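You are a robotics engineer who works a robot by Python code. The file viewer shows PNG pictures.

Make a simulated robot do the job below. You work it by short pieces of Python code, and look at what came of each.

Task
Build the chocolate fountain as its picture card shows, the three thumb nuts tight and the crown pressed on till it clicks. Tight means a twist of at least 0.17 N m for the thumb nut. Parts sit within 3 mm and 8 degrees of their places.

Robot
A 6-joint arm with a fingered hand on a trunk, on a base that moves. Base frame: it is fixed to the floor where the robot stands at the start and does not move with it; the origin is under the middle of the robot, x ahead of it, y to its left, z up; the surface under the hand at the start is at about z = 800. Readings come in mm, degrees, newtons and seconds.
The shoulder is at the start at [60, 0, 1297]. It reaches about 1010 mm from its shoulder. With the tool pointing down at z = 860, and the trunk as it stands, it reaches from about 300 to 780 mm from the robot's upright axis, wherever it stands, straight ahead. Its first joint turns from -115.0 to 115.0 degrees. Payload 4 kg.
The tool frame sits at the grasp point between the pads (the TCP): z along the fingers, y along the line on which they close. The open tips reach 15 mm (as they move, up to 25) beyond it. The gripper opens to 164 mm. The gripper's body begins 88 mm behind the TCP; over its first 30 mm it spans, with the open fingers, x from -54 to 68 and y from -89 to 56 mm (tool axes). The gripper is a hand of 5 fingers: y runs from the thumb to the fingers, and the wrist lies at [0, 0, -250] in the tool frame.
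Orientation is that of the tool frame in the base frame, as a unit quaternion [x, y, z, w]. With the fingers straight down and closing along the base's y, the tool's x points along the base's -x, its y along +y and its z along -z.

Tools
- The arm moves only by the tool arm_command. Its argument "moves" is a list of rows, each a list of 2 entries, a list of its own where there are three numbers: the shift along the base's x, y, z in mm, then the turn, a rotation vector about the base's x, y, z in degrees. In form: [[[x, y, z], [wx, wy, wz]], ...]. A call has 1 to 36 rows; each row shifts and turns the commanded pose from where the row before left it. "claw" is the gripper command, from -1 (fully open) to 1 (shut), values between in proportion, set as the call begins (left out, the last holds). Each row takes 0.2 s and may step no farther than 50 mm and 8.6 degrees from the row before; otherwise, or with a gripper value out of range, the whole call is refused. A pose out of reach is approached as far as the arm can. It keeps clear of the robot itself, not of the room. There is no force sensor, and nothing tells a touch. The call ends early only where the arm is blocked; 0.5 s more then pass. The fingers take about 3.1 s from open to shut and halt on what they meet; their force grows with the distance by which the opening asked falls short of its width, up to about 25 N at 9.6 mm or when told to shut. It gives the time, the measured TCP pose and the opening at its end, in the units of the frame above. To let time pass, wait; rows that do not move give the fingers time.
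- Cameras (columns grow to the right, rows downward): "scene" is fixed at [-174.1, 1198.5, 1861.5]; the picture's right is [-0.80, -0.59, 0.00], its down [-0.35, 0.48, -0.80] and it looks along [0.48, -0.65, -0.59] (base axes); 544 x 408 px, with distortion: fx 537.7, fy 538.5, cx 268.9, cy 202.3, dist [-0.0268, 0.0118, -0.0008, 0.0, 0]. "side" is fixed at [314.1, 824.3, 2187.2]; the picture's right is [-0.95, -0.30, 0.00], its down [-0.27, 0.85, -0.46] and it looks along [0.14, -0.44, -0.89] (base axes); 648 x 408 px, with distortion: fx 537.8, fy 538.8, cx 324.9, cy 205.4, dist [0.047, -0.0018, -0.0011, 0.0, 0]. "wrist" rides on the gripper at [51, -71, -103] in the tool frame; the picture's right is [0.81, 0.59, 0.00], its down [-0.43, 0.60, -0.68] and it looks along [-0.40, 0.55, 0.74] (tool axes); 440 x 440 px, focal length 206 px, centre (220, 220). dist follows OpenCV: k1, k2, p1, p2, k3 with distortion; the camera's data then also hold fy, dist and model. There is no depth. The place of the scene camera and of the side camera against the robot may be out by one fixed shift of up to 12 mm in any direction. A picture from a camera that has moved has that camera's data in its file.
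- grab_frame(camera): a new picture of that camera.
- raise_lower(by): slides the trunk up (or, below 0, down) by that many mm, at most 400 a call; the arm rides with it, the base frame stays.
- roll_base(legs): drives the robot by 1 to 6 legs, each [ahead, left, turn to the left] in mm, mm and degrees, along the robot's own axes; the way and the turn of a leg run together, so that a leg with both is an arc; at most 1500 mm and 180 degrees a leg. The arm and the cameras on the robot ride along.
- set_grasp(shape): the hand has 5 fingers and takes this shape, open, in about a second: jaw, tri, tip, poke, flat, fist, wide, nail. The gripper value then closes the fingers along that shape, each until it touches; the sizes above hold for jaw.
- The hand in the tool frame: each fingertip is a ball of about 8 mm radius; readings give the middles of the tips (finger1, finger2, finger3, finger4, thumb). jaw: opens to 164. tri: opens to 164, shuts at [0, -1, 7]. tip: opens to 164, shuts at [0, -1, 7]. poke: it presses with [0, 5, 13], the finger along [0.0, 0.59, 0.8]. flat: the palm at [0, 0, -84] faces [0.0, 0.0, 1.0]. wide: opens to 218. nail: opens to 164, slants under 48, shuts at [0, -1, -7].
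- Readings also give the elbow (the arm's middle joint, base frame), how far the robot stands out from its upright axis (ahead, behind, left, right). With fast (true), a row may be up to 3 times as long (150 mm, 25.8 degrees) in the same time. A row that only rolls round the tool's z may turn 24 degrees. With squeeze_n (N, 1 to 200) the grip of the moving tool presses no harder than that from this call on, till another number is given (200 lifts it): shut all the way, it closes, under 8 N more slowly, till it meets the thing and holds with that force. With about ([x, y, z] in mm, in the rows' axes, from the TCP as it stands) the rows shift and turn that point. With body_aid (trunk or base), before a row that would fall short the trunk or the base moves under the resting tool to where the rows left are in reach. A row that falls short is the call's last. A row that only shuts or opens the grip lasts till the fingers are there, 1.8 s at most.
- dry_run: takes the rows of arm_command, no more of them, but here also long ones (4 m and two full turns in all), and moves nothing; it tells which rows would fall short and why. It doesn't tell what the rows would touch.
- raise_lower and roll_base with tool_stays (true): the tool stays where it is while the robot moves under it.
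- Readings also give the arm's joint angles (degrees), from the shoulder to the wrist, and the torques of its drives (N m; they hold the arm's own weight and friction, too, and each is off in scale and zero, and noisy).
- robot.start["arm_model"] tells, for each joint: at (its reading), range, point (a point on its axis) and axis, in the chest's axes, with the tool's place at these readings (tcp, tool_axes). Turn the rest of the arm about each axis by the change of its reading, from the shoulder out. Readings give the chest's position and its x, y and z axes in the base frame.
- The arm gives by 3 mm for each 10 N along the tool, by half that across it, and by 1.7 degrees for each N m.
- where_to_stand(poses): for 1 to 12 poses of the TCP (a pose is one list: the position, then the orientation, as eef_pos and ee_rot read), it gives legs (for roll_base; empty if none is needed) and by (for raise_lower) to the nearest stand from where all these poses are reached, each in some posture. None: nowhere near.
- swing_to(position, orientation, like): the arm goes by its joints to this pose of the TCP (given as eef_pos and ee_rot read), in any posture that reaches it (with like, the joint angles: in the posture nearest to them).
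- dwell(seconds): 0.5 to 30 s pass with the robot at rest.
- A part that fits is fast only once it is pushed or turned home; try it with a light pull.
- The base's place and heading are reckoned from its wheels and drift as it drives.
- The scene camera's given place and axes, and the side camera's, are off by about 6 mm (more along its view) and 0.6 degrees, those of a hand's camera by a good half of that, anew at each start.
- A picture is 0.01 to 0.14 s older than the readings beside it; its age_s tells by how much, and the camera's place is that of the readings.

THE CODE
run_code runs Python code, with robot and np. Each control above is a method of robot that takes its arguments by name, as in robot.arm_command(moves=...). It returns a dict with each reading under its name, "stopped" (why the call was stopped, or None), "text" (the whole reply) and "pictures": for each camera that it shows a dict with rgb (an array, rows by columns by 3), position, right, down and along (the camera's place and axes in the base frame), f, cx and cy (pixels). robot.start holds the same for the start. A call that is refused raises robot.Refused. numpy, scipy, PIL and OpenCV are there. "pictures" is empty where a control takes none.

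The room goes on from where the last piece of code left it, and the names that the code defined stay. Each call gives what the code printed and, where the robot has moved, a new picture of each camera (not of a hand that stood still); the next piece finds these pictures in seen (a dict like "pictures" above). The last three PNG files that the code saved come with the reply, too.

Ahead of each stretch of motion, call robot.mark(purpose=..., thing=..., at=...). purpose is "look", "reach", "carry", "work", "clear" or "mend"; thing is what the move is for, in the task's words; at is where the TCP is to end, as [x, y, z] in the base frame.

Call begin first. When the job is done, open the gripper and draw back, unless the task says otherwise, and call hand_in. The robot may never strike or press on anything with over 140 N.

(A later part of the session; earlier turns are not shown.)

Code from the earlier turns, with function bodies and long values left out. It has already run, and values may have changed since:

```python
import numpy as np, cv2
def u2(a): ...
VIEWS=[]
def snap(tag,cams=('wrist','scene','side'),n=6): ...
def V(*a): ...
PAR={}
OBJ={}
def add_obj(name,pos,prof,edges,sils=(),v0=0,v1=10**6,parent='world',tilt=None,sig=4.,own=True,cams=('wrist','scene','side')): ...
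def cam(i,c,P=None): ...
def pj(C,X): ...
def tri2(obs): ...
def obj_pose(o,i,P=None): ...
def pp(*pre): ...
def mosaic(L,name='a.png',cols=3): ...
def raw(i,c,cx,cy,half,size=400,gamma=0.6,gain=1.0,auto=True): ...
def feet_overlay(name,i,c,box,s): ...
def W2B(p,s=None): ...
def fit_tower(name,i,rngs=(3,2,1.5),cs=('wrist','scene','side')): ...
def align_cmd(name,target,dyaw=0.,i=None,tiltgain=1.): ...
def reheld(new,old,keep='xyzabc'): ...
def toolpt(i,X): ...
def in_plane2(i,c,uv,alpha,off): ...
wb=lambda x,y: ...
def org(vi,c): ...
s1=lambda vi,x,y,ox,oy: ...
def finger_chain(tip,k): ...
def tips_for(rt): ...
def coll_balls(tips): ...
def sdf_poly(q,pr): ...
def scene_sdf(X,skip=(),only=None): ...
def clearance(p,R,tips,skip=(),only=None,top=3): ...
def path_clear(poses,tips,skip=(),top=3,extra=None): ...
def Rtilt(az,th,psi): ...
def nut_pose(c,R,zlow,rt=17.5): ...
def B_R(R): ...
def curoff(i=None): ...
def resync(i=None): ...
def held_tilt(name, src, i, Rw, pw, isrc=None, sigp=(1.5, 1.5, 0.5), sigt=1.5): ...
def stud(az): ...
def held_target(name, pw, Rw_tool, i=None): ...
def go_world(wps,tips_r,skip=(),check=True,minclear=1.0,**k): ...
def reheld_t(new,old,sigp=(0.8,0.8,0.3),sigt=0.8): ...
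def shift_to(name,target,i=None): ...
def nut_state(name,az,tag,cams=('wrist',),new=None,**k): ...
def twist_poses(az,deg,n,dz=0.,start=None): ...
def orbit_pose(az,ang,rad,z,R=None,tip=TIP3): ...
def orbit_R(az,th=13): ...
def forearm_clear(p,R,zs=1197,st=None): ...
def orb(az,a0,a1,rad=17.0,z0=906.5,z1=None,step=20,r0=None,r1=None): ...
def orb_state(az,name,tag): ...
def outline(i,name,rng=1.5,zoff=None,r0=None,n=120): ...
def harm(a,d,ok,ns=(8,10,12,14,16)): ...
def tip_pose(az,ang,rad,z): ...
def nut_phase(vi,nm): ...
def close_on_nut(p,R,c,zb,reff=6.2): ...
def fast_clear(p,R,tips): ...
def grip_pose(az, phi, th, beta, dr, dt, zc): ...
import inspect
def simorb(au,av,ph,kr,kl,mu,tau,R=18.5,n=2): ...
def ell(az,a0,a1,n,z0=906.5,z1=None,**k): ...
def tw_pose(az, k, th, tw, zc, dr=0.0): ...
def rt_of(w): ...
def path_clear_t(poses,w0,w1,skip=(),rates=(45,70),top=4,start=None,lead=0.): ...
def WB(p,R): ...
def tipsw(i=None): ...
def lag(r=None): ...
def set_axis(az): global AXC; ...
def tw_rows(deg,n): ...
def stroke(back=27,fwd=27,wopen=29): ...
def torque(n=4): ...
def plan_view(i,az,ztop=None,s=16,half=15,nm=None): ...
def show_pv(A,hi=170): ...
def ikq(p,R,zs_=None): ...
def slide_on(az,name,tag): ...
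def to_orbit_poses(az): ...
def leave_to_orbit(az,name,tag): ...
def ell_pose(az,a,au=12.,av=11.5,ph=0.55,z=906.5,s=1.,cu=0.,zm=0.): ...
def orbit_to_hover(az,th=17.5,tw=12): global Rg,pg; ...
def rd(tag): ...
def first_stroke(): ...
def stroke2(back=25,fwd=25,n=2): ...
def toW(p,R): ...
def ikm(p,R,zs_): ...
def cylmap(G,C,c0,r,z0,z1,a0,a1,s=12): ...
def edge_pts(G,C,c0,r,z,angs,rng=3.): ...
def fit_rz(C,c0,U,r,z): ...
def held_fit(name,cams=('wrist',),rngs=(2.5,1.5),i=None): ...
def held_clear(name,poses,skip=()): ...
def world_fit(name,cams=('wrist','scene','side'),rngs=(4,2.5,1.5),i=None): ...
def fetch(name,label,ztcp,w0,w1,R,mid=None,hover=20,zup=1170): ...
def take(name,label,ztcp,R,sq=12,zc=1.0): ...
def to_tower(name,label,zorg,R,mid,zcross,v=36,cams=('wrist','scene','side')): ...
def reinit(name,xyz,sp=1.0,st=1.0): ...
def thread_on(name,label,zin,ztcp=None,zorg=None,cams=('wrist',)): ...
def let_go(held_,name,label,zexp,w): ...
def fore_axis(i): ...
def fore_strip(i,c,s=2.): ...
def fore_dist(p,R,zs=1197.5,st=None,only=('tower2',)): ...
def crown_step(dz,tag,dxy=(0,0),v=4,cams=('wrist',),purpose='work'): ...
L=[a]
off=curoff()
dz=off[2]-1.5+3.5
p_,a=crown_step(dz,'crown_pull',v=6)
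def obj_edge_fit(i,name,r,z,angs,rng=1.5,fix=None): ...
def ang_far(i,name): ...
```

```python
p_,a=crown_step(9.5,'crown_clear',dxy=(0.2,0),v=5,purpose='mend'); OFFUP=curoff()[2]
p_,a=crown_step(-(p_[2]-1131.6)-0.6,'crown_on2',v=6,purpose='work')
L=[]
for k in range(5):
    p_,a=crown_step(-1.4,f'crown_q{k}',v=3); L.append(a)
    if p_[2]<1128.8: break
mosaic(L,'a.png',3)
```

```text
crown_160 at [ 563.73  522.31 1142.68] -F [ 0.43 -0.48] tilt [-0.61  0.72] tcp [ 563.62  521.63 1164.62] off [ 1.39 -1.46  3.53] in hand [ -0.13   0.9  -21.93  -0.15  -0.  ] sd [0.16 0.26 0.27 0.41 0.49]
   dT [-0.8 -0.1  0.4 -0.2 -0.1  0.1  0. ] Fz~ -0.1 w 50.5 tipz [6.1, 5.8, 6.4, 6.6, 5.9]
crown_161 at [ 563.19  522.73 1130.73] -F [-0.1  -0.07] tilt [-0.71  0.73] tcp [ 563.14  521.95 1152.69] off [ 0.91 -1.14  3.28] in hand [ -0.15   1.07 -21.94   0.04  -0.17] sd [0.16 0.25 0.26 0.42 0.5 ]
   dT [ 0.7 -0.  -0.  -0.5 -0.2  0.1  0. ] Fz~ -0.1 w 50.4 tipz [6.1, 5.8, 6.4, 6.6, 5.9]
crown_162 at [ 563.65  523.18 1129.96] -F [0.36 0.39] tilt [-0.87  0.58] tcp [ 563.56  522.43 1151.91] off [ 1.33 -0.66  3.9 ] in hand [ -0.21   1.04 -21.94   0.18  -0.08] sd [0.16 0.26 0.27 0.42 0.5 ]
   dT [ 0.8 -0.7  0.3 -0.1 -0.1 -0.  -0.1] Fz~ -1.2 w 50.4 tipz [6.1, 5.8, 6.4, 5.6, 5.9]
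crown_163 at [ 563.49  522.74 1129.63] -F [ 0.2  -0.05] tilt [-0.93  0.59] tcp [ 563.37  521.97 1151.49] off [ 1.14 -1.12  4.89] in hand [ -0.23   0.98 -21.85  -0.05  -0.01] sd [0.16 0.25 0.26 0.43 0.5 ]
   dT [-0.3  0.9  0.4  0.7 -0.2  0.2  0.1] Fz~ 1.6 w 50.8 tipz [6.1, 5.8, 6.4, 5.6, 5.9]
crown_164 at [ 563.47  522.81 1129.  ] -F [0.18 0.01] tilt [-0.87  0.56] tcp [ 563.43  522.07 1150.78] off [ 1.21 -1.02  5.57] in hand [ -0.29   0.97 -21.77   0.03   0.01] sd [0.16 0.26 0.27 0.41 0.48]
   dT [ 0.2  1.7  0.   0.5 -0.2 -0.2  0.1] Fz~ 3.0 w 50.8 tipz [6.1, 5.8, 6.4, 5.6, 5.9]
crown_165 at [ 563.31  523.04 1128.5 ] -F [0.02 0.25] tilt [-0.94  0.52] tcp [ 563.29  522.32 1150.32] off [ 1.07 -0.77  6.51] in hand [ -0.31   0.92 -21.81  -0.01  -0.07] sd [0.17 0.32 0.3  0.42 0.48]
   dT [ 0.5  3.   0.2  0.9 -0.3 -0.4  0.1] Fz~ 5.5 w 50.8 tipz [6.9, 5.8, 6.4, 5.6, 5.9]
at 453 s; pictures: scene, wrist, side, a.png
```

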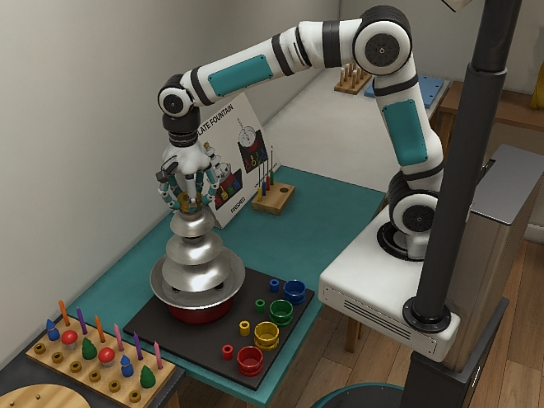

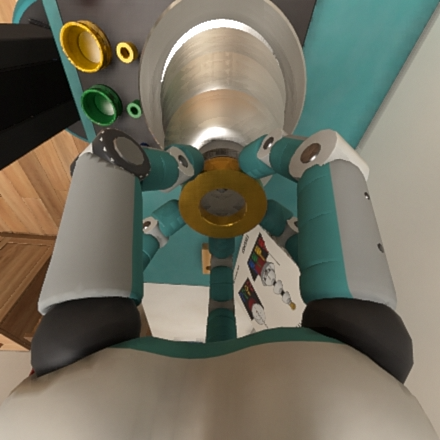

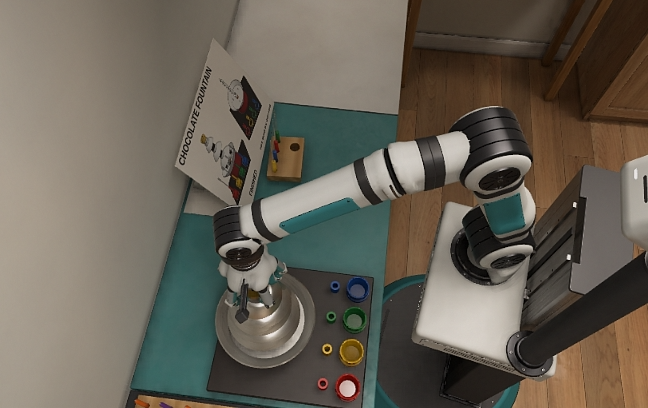

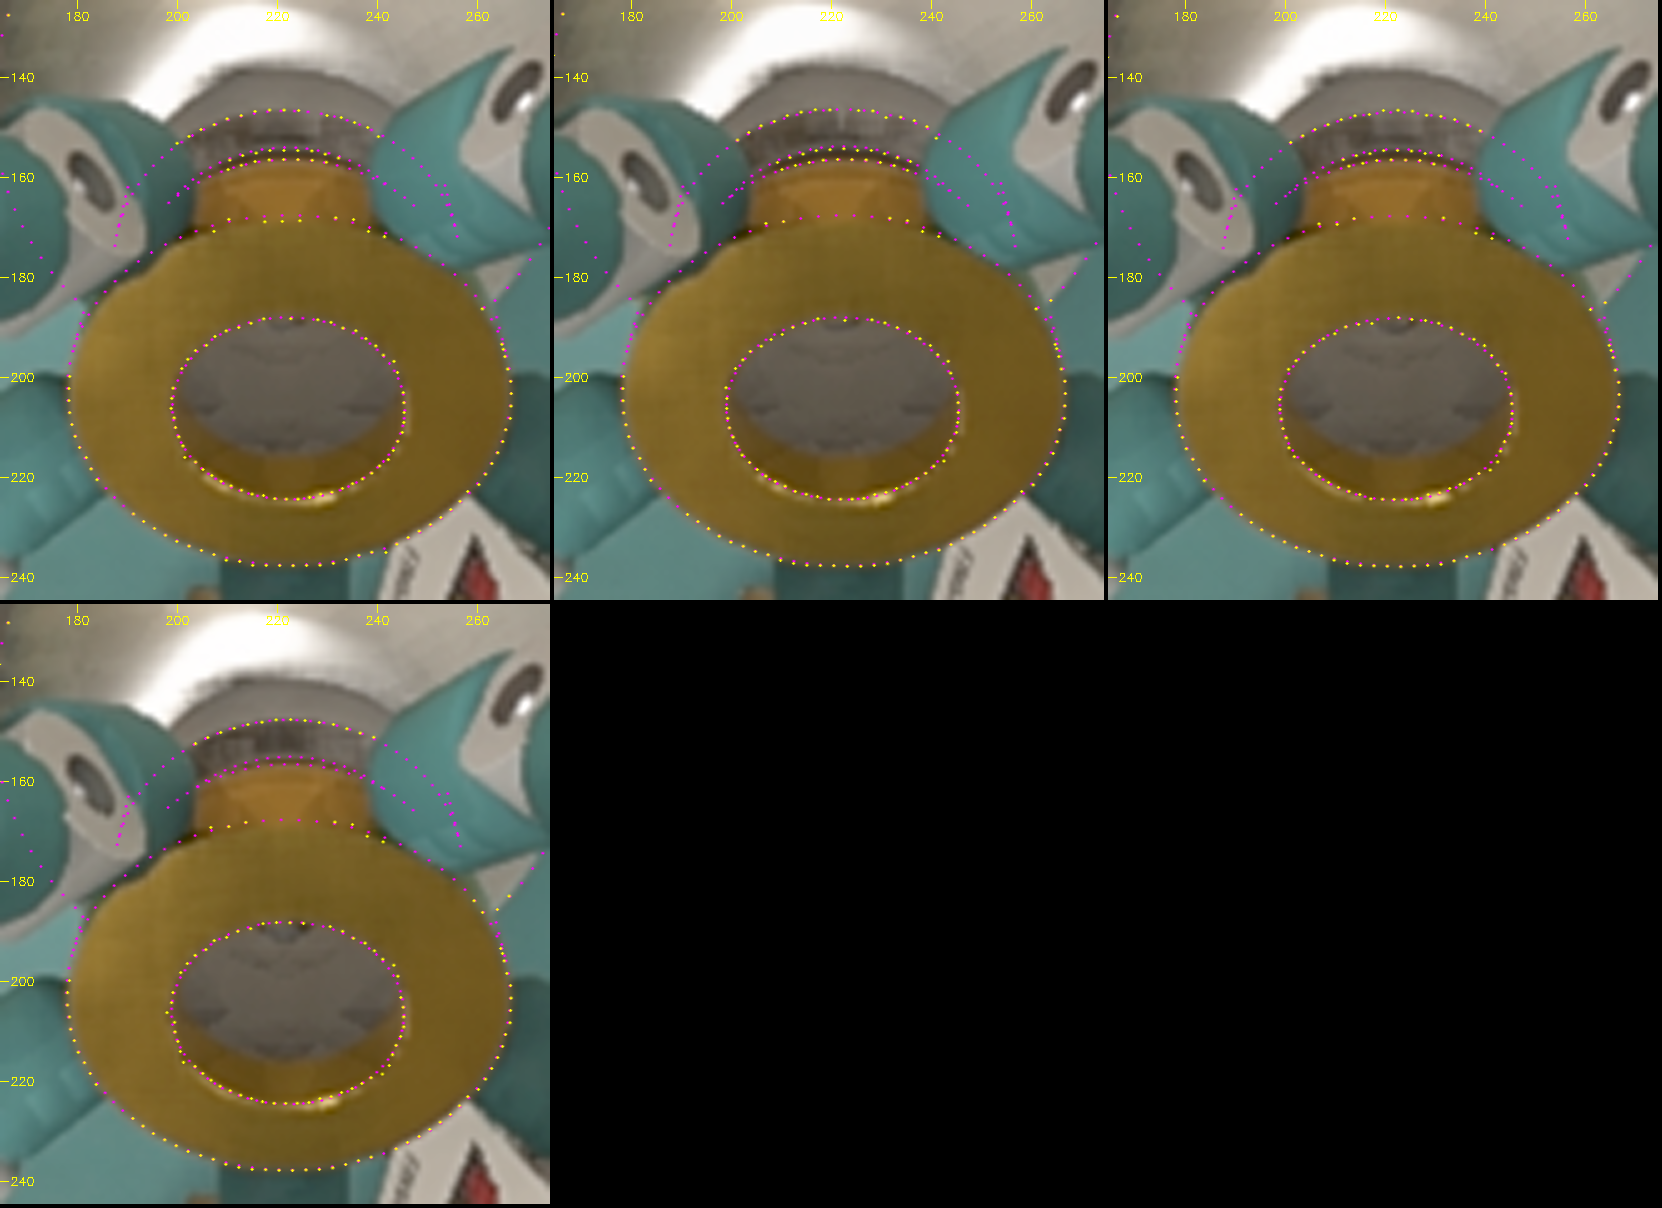

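```python
p_,a=crown_step(-7,'crown_home',v=3); L=[a]
off=curoff()
p_,a=crown_step(off[2]-3.4+0.4,'crown_unload',v=4); L.append(a)
if p_[2]<1128.9:
    p_,a=crown_step(1.3,'crown_pull2',v=3); L.append(a)
mosaic(L,'a.png',3)
```

```text
crown_166 at [ 563.31  522.95 1128.3 ] -F [0.02 0.16] tilt [-0.91  0.47] tcp [ 563.26  522.25 1149.56] off [ 1.04 -0.84 12.76] in hand [ -0.38   0.83 -21.26  -0.11   0.26] sd [0.17 0.32 0.3  0.42 0.47]
   dT [ 0.1 10.6  0.3  6.7 -0.3 -0.6  0.1] Fz~ 19.3 w 50.9 tipz [5.0, 5.8, 6.4, 5.6, 5.9]
crown_167 at [ 563.27  522.98 1128.38] -F [-0.03  0.18] tilt [-0.72  0.65] tcp [ 563.22  522.27 1150.34] off [ 1.   -0.82  3.78] in hand [ -0.22   0.95 -21.95  -0.02  -0.05] sd [0.17 0.32 0.3  0.42 0.48]
   dT [ 0.8 -0.1  0.2  0.5 -0.3  0.2  0. ] Fz~ -0.2 w 50.7 tipz [5.9, 5.8, 6.4, 5.6, 5.9]
crown_168 at [ 563.29  522.95 1128.32] -F [-0.01  0.16] tilt [-0.76  0.48] tcp [ 563.21  522.22 1150.44] off [ 0.99 -0.87  2.57] in hand [ -0.2    0.98 -22.11   0.16  -0.06] sd [0.17 0.32 0.3  0.42 0.48]
   dT [ 1.5 -1.3  0.  -0.5 -0.6  0.5  0. ] Fz~ -2.4 w 50.7 tipz [5.9, 5.8, 6.4, 5.6, 5.9]
at 455 s; pictures: scene, wrist, side, a.png
```

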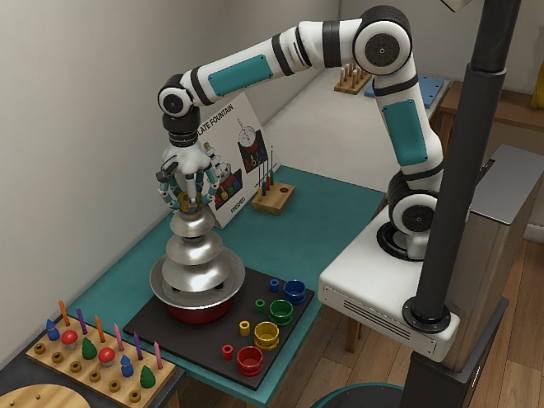

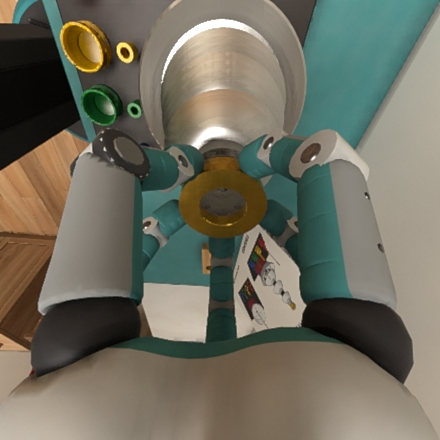

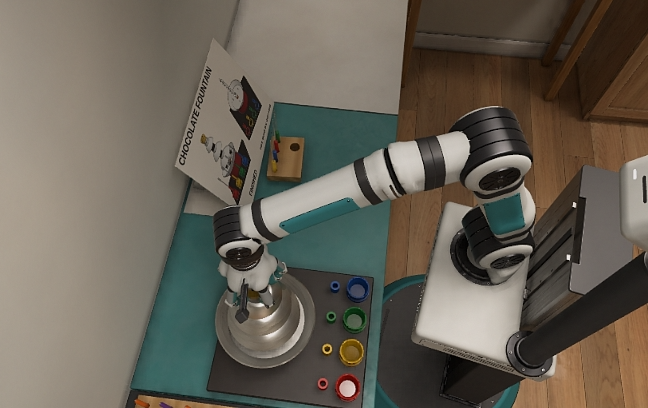

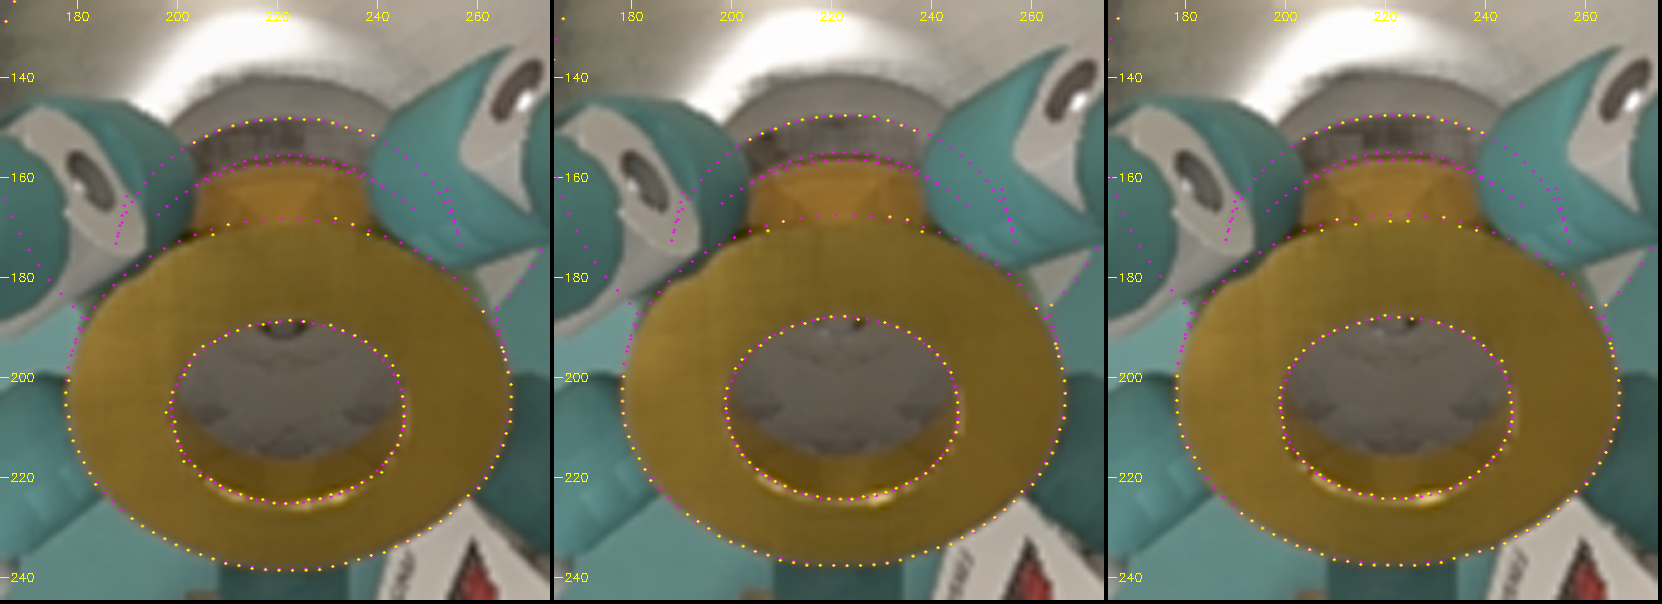

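```python
snap('forks0'); i=len(VIEWS)-1
cand=[]
for k,v in enumerate(VIEWS):
    if 'wrist' not in v: continue
    C=cam(k,'wrist'); X=np.array([[702,83,850],[729,-18,850],[702,83,975],[729,-18,975.]]); 
    try: u=pj(C,X)
    except Exception: continue
    dep=(X-C['o'])@C['R'][2] if 'R' in C else None
    ins=((u>5)&(u<435)).all(1); D=np.linalg.norm(X[0]-C['o'])
    if ins.sum()>=2 and D<420: cand.append((k,v['tag'],round(D),ins.astype(int).tolist(),u.round().tolist()))
print(C.keys())
for c_ in cand: print(c_)
mosaic([raw(i,'scene',265,178,36,800,gamma=0.8),raw(i,'side',280,145,36,800,gamma=0.8)],'a.png',2)
```

```text
dict_keys(['o', 'M', 'fx', 'fy', 'cx', 'cy', 'D', 'W', 'H'])
(1, 'cupB_hover', 338, [1, 1, 1, 1], [[171.0, 301.0], [96.0, 282.0], [149.0, 418.0], [31.0, 412.0]])
(2, 'cupB_down', 318, [1, 1, 0, 0], [[162.0, 348.0], [71.0, 332.0], [130.0, 519.0], [-31.0, 539.0]])
(3, 'cupB_grip', 318, [1, 1, 0, 0], [[162.0, 348.0], [71.0, 333.0], [130.0, 519.0], [-31.0, 540.0]])
(10, 'cupY_hover', 353, [1, 1, 0, 0], [[207.0, 323.0], [146.0, 330.0], [202.0, 444.0], [118.0, 443.0]])
(13, 'cupR_hover', 307, [1, 1, 1, 1], [[339.0, 287.0], [274.0, 261.0], [406.0, 431.0], [313.0, 427.0]])
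(25, 'aug_hover', 367, [1, 1, 1, 1], [[281.0, 124.0], [216.0, 142.0], [305.0, 162.0], [214.0, 183.0]])
(26, 'aug_low', 298, [1, 1, 1, 1], [[294.0, 146.0], [216.0, 165.0], [333.0, 208.0], [214.0, 230.0]])
(27, 'aug_grip', 297, [1, 1, 1, 1], [[294.0, 146.0], [216.0, 165.0], [333.0, 207.0], [213.0, 230.0]])
(28, 'aug_up', 343, [1, 1, 1, 1], [[285.0, 131.0], [216.0, 149.0], [312.0, 175.0], [214.0, 197.0]])
(44, 'nutC_lift', 419, [1, 1, 0, 0], [[107.0, 394.0], [49.0, 416.0], [78.0, 557.0], [-5.0, 580.0]])
(74, 'nutB_hover', 237, [1, 1, 0, 0], [[166.0, 299.0], [41.0, 285.0], [157.0, 489.0], [-92.0, 597.0]])
(75, 'nutB_low', 228, [1, 1, 0, 0], [[164.0, 315.0], [25.0, 306.0], [152.0, 536.0], [-153.0, 706.0]])
(76, 'nutB_grip', 228, [1, 1, 0, 0], [[163.0, 316.0], [24.0, 307.0], [152.0, 539.0], [-159.0, 716.0]])
(77, 'nutB_lift', 235, [1, 1, 0, 0], [[165.0, 295.0], [38.0, 278.0], [156.0, 482.0], [-97.0, 587.0]])
at 455 s; pictures: a.png
```

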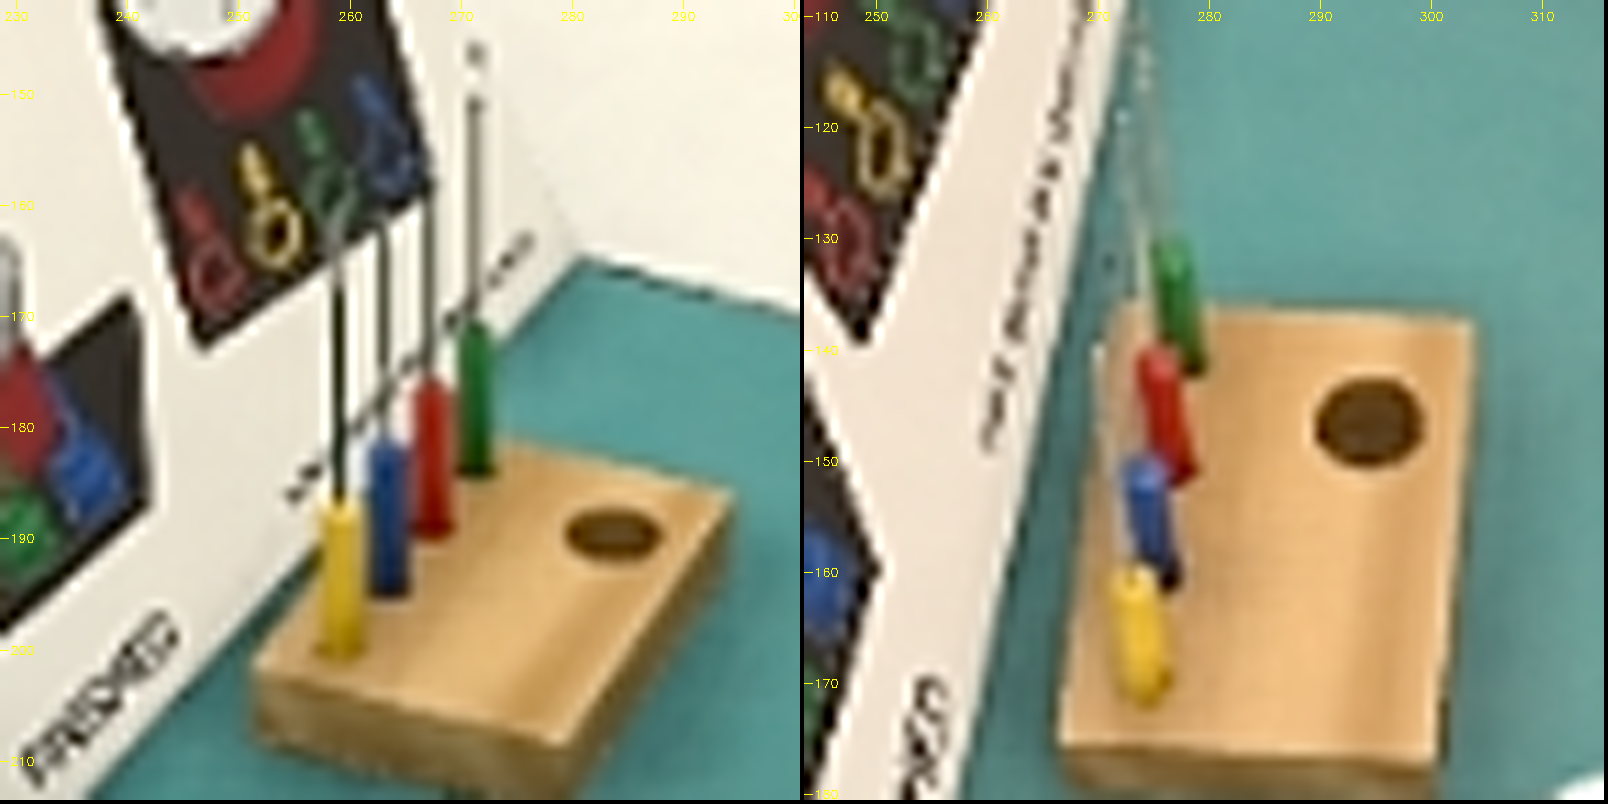

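```python
mosaic([raw(13,'wrist',335,335,100,900,gamma=0.8),raw(1,'wrist',105,335,100,900,gamma=0.8),raw(26,'wrist',275,185,80,900,gamma=0.8),raw(74,'wrist',100,310,100,900,gamma=0.7)],'a.png',2)
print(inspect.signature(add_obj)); pp('h'); pp('Hold')
import re
src=open('ba.py').read()+open('ba2.py').read()+open('ba3.py').read()
print(src[:9000])
```

```text
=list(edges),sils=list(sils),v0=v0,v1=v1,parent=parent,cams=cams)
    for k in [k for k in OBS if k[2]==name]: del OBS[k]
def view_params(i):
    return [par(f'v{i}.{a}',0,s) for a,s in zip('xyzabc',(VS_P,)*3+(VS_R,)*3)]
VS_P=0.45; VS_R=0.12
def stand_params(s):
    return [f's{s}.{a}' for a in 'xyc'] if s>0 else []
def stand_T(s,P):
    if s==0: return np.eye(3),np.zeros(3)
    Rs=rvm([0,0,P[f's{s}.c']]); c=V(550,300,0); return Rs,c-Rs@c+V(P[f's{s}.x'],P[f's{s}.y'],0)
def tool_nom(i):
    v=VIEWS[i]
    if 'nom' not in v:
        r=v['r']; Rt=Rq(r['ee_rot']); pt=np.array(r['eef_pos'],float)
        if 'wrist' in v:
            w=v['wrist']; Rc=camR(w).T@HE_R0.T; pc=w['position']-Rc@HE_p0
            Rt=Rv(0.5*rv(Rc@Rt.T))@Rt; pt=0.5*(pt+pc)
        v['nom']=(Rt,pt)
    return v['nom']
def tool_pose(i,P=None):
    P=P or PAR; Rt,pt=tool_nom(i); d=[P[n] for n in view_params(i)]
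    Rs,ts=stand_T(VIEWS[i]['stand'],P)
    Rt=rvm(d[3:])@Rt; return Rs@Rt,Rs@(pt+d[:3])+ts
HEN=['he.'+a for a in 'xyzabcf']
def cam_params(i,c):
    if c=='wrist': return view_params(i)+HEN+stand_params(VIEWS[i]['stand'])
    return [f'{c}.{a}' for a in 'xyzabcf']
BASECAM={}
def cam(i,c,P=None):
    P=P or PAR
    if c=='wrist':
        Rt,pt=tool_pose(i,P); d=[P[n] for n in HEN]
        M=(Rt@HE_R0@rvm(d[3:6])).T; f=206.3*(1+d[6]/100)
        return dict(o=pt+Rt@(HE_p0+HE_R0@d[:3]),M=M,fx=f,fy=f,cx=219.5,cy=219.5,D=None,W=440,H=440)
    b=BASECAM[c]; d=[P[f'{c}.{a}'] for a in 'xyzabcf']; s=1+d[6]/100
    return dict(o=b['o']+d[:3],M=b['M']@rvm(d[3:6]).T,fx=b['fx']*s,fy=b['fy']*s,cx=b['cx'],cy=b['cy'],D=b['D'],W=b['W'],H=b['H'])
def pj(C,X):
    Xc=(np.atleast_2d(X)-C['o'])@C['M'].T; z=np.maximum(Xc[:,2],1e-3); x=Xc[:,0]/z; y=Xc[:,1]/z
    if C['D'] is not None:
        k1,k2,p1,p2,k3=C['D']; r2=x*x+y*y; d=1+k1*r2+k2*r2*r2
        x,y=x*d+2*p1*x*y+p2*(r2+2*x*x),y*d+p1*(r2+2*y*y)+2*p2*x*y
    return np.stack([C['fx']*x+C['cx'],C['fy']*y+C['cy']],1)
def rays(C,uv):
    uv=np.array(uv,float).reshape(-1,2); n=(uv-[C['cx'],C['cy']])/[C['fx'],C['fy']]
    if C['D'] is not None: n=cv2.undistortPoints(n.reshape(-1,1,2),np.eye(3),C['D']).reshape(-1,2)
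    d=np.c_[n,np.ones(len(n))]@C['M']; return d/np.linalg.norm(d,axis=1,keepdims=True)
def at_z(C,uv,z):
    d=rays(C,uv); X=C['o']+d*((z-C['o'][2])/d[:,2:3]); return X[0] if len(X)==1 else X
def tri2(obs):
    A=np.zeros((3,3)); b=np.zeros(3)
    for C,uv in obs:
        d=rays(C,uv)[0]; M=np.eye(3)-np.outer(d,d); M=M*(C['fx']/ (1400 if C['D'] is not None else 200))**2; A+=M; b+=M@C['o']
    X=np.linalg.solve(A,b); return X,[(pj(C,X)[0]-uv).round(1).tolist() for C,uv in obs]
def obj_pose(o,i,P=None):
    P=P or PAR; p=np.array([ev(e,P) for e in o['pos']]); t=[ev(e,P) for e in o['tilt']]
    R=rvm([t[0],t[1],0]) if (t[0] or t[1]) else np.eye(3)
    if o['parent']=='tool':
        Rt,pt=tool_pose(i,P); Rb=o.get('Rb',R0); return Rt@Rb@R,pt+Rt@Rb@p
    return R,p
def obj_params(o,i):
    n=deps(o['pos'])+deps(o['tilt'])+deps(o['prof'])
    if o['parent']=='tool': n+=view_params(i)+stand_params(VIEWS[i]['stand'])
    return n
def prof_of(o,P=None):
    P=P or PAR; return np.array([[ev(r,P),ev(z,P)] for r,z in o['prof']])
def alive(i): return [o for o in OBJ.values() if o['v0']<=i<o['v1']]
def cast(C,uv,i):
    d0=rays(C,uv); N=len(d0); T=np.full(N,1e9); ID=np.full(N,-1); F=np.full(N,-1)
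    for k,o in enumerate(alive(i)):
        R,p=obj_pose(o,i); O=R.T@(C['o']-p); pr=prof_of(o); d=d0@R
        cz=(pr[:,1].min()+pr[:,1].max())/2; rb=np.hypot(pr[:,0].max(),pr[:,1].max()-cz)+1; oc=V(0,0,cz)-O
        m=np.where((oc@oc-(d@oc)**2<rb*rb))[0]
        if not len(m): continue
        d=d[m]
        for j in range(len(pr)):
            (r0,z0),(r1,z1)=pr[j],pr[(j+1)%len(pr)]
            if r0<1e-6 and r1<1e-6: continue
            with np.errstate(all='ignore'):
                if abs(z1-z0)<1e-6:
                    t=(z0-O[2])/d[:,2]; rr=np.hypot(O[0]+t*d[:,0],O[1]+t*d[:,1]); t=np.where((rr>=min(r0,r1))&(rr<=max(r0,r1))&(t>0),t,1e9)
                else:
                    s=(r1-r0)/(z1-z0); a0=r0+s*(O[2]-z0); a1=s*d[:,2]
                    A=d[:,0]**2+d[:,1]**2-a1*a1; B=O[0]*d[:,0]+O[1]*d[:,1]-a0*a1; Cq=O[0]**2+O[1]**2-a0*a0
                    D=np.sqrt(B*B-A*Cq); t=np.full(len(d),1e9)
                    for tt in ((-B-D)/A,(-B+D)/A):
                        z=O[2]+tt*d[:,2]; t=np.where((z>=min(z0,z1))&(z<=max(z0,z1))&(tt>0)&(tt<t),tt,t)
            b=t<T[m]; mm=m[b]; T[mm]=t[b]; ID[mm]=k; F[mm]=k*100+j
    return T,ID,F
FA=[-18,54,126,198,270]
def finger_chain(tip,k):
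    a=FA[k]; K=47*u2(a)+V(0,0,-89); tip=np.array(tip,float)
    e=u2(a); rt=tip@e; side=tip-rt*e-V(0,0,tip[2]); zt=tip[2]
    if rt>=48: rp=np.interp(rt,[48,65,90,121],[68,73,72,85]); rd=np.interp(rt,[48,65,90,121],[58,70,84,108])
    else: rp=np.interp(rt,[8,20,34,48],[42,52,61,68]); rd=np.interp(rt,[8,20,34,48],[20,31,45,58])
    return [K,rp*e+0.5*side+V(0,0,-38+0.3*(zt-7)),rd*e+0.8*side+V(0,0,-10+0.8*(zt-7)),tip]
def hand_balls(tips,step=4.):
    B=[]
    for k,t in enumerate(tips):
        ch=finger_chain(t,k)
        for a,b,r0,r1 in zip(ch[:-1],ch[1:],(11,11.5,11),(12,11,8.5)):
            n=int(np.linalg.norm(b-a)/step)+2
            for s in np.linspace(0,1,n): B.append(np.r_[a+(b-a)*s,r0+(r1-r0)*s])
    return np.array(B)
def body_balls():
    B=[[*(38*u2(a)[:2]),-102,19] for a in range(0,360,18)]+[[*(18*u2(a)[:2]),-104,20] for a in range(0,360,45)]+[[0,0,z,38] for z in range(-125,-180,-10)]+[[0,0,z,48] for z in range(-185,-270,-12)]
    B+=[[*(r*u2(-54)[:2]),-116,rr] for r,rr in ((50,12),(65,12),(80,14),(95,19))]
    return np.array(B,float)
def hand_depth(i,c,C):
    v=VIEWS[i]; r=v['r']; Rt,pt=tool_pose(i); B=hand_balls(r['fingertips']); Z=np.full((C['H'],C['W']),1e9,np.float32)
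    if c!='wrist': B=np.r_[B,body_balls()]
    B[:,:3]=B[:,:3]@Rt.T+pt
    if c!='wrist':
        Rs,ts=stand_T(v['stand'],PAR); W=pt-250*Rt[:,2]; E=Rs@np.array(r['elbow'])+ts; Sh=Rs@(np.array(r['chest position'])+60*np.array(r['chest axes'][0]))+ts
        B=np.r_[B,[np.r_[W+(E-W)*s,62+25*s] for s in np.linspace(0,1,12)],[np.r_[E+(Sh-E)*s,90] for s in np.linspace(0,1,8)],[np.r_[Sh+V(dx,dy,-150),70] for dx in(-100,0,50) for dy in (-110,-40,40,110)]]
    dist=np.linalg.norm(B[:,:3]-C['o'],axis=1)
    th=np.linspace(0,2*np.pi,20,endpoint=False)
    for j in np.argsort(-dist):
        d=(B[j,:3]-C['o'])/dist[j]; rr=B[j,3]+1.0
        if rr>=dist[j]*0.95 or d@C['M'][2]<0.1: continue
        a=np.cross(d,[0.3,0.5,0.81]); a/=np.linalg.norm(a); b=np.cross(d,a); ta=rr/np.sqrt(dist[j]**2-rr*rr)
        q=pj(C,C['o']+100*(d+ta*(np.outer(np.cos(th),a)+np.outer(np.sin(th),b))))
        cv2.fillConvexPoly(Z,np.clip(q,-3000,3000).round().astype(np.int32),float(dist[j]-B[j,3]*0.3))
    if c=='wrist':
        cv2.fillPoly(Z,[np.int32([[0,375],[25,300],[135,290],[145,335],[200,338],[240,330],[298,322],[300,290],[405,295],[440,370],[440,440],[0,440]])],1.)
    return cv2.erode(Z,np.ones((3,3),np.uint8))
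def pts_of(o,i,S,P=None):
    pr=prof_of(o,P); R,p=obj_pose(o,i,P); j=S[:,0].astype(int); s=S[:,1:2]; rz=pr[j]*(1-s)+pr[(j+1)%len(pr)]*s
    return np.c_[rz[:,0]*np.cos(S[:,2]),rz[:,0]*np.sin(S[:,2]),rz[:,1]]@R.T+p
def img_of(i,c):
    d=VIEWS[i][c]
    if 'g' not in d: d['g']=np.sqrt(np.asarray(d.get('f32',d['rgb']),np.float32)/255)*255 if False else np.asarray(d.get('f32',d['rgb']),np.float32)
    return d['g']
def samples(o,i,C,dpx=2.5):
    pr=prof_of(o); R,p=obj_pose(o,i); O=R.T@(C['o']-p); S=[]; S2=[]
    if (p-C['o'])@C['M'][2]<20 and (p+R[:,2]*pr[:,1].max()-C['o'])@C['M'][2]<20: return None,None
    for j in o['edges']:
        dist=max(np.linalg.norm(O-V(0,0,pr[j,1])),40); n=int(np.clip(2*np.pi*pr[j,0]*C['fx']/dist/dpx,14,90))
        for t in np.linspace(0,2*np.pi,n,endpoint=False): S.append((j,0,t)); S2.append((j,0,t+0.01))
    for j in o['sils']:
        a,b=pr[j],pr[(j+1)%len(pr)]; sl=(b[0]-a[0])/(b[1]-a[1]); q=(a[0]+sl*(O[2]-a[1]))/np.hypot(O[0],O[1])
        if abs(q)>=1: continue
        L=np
at 455 s; pictures: a.png
```

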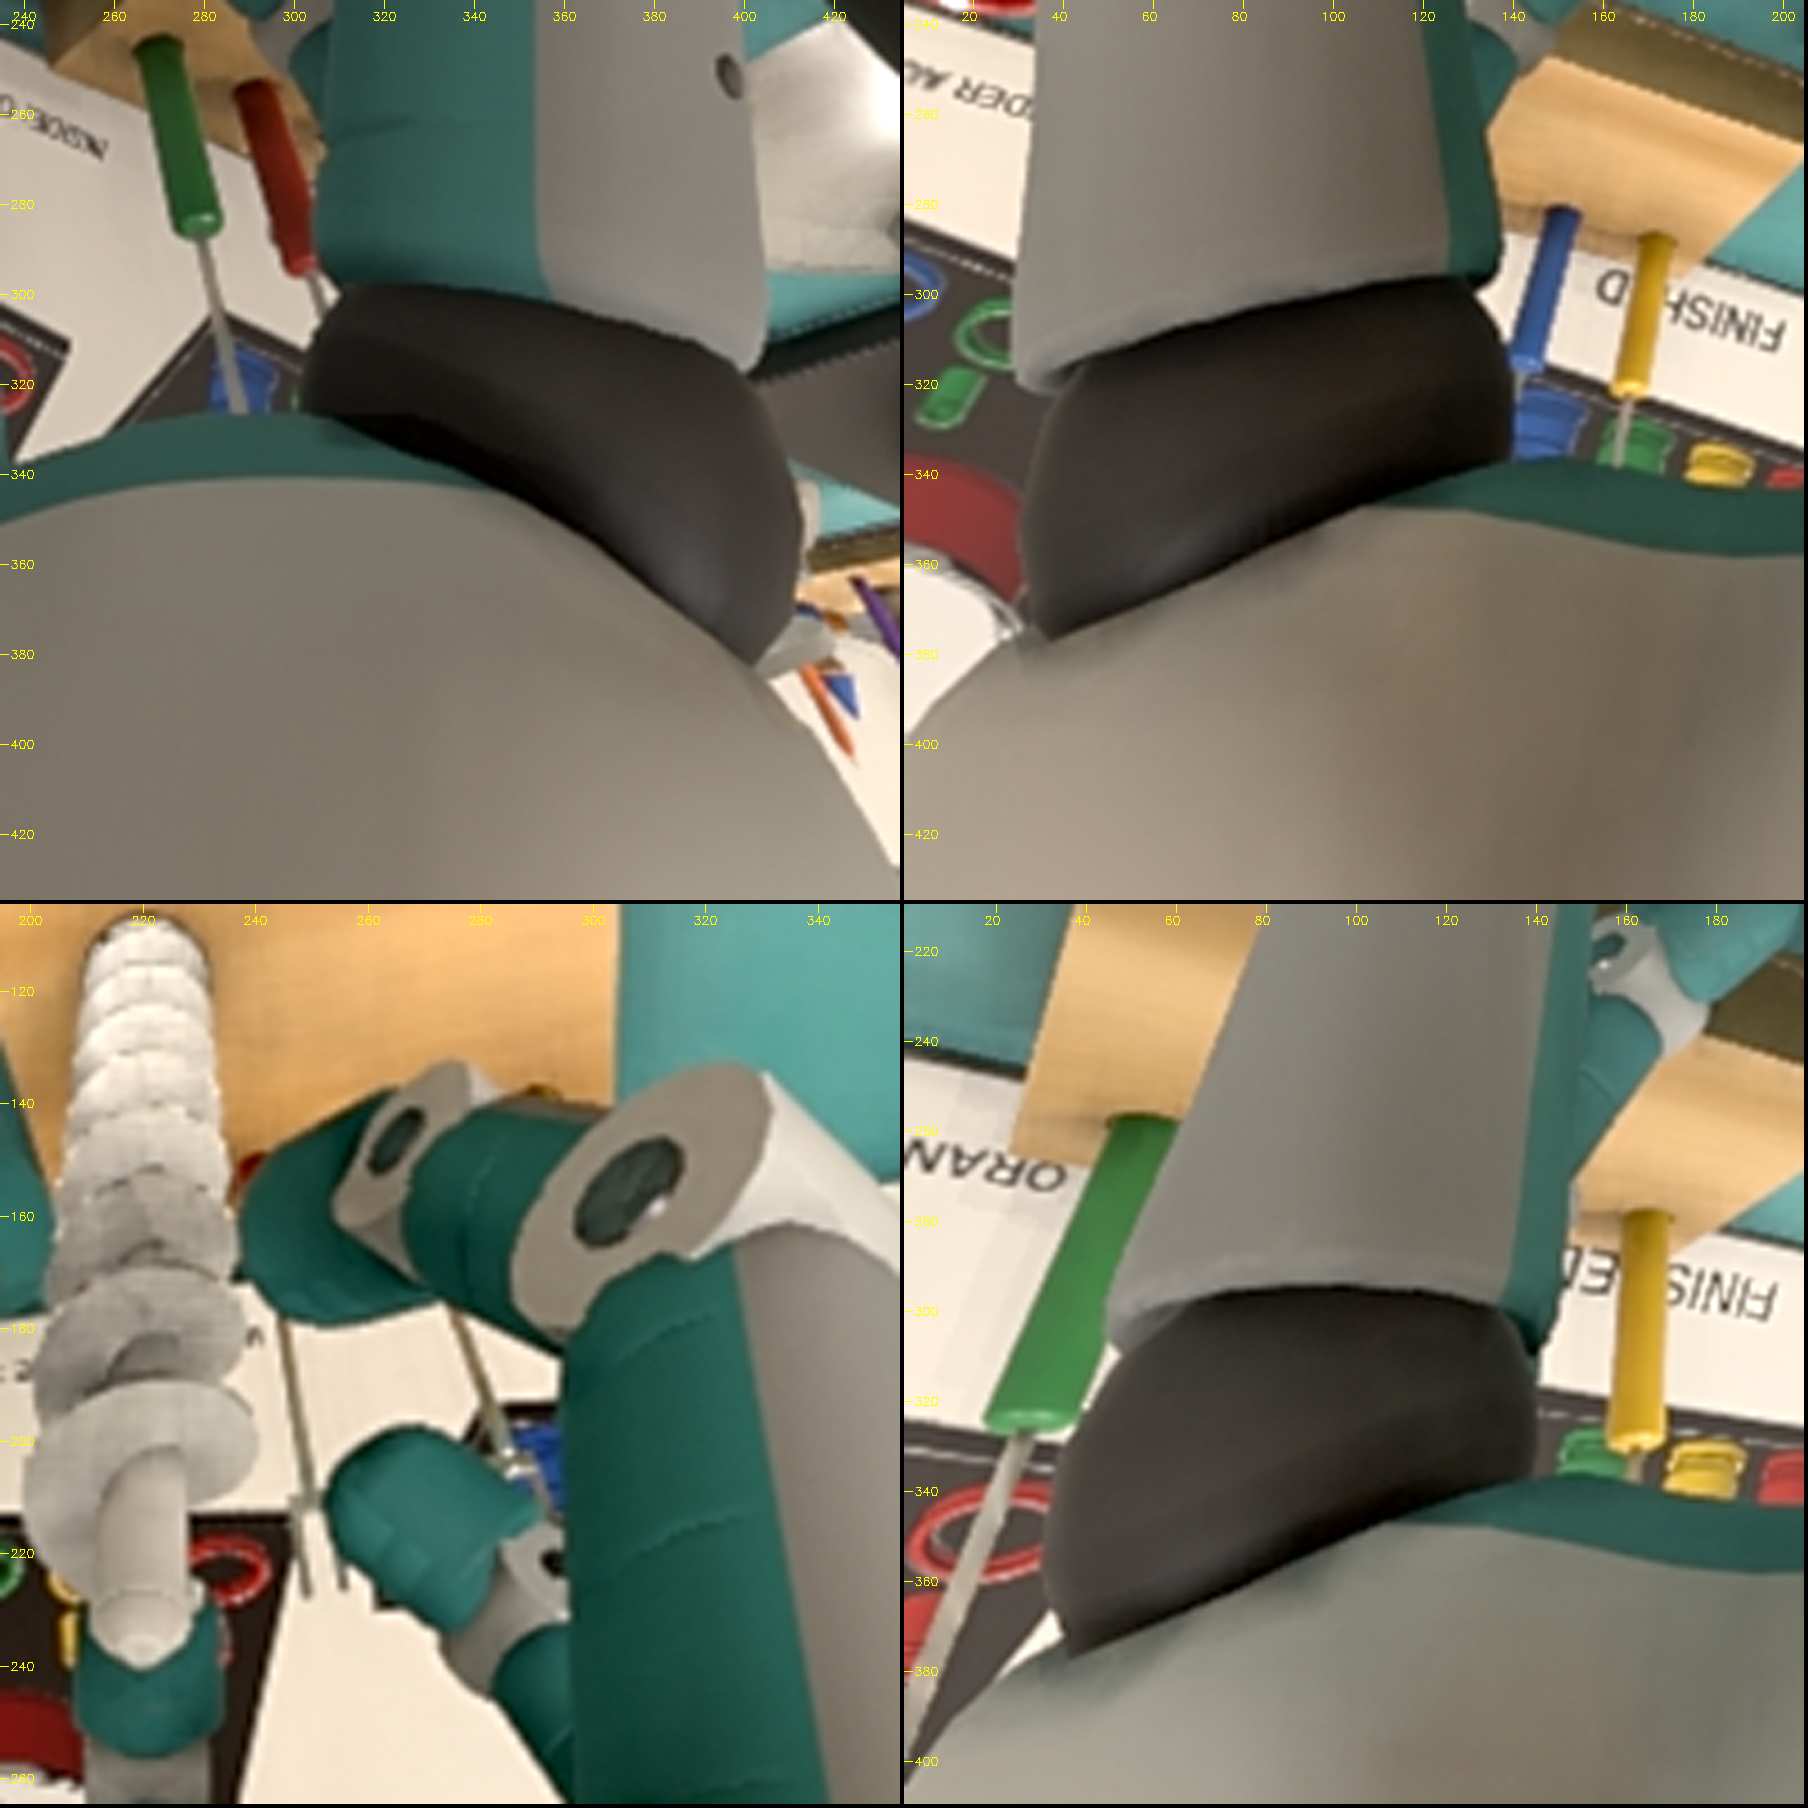

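```python
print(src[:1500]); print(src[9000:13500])
i=len(VIEWS)-1
FK={'fkY':((259.3,187.2),(273,160.3)),'fkB':((263.5,181.3),(274,150.3)),'fkR':((267.3,176),(275.3,140.7)),'fkG':((271.3,171),(276.5,131))}
for n,(a,b) in FK.items(): print(n,tri2([(cam(i,'scene'),a),(cam(i,'side'),b)]))
print(tri2([(cam(13,'wrist'),(278.5,284.5)),(cam(74,'wrist'),(28,324.5)),(cam(i,'side'),(276.5,131))]))
print(tri2([(cam(1,'wrist'),(166,320.5)),(cam(74,'wrist'),(162.5,329.5)),(cam(i,'side'),(273,160.3))]))
```

```text
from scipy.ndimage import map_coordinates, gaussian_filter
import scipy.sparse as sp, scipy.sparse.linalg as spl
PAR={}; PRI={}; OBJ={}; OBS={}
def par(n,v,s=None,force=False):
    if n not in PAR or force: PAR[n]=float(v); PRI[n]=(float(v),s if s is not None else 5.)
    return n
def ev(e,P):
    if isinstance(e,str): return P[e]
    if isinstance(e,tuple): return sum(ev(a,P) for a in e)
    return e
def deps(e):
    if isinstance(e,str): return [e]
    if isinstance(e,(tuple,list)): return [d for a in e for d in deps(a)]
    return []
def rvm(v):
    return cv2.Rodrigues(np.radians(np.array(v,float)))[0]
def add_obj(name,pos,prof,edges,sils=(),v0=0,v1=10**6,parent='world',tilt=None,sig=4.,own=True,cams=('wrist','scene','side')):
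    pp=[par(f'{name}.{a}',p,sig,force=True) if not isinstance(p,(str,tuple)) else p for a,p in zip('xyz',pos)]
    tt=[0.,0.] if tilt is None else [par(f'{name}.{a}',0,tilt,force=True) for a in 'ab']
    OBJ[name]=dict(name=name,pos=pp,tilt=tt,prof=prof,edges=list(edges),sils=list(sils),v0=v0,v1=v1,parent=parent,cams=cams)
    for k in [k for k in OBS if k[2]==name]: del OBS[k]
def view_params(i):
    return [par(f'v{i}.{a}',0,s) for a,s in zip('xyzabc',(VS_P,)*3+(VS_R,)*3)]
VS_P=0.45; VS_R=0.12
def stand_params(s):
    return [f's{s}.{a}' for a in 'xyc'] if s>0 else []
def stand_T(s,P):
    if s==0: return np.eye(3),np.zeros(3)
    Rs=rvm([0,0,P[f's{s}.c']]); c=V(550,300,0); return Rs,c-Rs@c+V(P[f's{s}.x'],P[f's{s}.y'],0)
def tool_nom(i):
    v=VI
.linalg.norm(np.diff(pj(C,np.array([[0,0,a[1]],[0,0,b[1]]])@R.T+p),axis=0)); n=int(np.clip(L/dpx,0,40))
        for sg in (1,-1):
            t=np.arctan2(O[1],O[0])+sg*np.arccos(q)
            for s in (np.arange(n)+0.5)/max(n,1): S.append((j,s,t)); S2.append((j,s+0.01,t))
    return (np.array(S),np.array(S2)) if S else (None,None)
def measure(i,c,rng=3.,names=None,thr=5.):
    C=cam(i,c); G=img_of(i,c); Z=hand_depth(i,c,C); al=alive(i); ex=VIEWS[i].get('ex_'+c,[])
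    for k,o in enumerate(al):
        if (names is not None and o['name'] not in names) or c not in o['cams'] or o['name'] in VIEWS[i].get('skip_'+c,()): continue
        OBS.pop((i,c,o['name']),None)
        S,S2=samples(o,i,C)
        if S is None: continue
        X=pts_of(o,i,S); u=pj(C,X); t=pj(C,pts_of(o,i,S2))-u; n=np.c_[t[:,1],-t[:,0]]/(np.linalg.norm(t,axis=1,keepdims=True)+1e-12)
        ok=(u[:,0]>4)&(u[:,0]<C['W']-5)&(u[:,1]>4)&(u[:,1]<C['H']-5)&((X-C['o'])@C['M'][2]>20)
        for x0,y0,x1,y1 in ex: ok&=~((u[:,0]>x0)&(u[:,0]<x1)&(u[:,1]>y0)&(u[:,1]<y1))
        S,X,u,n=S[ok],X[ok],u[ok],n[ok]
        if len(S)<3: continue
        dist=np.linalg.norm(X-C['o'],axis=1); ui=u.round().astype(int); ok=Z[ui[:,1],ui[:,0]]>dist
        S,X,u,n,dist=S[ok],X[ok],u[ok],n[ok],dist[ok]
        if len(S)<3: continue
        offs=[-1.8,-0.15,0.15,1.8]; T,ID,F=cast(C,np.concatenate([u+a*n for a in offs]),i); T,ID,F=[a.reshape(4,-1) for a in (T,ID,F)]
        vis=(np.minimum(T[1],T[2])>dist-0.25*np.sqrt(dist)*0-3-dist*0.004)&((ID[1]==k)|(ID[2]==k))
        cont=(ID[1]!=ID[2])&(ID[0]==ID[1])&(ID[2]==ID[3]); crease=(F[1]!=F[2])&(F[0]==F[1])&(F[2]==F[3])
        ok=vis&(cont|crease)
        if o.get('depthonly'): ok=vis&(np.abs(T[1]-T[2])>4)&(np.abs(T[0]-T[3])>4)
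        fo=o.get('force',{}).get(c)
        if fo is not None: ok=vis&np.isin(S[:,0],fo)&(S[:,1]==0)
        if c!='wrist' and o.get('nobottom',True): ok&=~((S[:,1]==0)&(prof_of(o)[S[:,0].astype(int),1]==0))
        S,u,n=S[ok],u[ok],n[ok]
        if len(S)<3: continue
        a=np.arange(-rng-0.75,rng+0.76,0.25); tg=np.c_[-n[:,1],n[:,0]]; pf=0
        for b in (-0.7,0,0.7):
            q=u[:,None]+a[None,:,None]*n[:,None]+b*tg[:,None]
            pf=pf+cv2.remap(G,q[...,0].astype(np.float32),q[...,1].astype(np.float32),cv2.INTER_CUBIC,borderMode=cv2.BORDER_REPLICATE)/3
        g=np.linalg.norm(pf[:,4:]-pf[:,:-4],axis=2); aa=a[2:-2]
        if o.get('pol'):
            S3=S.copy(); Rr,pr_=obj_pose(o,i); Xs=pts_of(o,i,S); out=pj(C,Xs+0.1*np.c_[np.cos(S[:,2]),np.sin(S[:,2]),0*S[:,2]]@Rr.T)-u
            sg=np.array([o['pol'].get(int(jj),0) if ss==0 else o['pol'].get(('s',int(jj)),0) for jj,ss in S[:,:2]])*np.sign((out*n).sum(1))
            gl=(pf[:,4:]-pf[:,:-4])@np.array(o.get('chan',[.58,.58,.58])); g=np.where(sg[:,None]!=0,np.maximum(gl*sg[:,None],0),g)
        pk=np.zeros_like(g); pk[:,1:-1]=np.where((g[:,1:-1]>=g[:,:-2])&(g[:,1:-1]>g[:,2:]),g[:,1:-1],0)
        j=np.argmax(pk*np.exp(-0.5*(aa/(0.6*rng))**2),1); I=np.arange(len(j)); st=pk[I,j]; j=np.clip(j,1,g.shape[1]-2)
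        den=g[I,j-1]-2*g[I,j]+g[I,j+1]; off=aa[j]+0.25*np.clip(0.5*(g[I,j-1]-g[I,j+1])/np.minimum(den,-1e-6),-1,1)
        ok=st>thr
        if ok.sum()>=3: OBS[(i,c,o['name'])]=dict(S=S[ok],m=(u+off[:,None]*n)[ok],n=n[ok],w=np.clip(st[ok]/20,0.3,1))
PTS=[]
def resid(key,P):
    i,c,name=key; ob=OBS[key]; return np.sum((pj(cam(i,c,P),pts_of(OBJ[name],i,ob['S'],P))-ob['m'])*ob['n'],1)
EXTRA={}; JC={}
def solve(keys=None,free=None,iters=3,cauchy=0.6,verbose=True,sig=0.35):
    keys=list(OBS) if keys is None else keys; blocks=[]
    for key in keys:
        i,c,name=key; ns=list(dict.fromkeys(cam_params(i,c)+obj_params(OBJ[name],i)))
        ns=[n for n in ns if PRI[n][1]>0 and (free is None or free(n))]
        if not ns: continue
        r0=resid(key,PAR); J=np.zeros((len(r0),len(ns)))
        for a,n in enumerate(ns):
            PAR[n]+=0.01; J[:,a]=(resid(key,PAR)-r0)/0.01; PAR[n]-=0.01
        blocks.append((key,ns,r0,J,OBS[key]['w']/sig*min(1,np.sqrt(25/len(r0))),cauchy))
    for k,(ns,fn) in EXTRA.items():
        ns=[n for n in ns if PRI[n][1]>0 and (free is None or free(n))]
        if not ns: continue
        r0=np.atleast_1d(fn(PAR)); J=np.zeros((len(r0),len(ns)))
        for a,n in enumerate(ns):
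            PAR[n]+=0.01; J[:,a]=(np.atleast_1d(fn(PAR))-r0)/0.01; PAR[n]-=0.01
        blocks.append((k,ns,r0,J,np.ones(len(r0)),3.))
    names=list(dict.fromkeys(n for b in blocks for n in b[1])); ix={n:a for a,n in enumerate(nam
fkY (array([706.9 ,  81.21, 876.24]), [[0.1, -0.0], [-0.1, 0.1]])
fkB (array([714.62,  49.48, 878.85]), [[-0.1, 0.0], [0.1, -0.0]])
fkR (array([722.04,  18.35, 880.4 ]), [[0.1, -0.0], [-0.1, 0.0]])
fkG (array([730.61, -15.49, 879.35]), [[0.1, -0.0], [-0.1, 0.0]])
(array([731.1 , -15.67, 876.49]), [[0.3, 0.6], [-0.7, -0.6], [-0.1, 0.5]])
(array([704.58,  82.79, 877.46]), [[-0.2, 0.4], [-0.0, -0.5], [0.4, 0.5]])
at 455 s; pictures: none, as the robot has not moved
```

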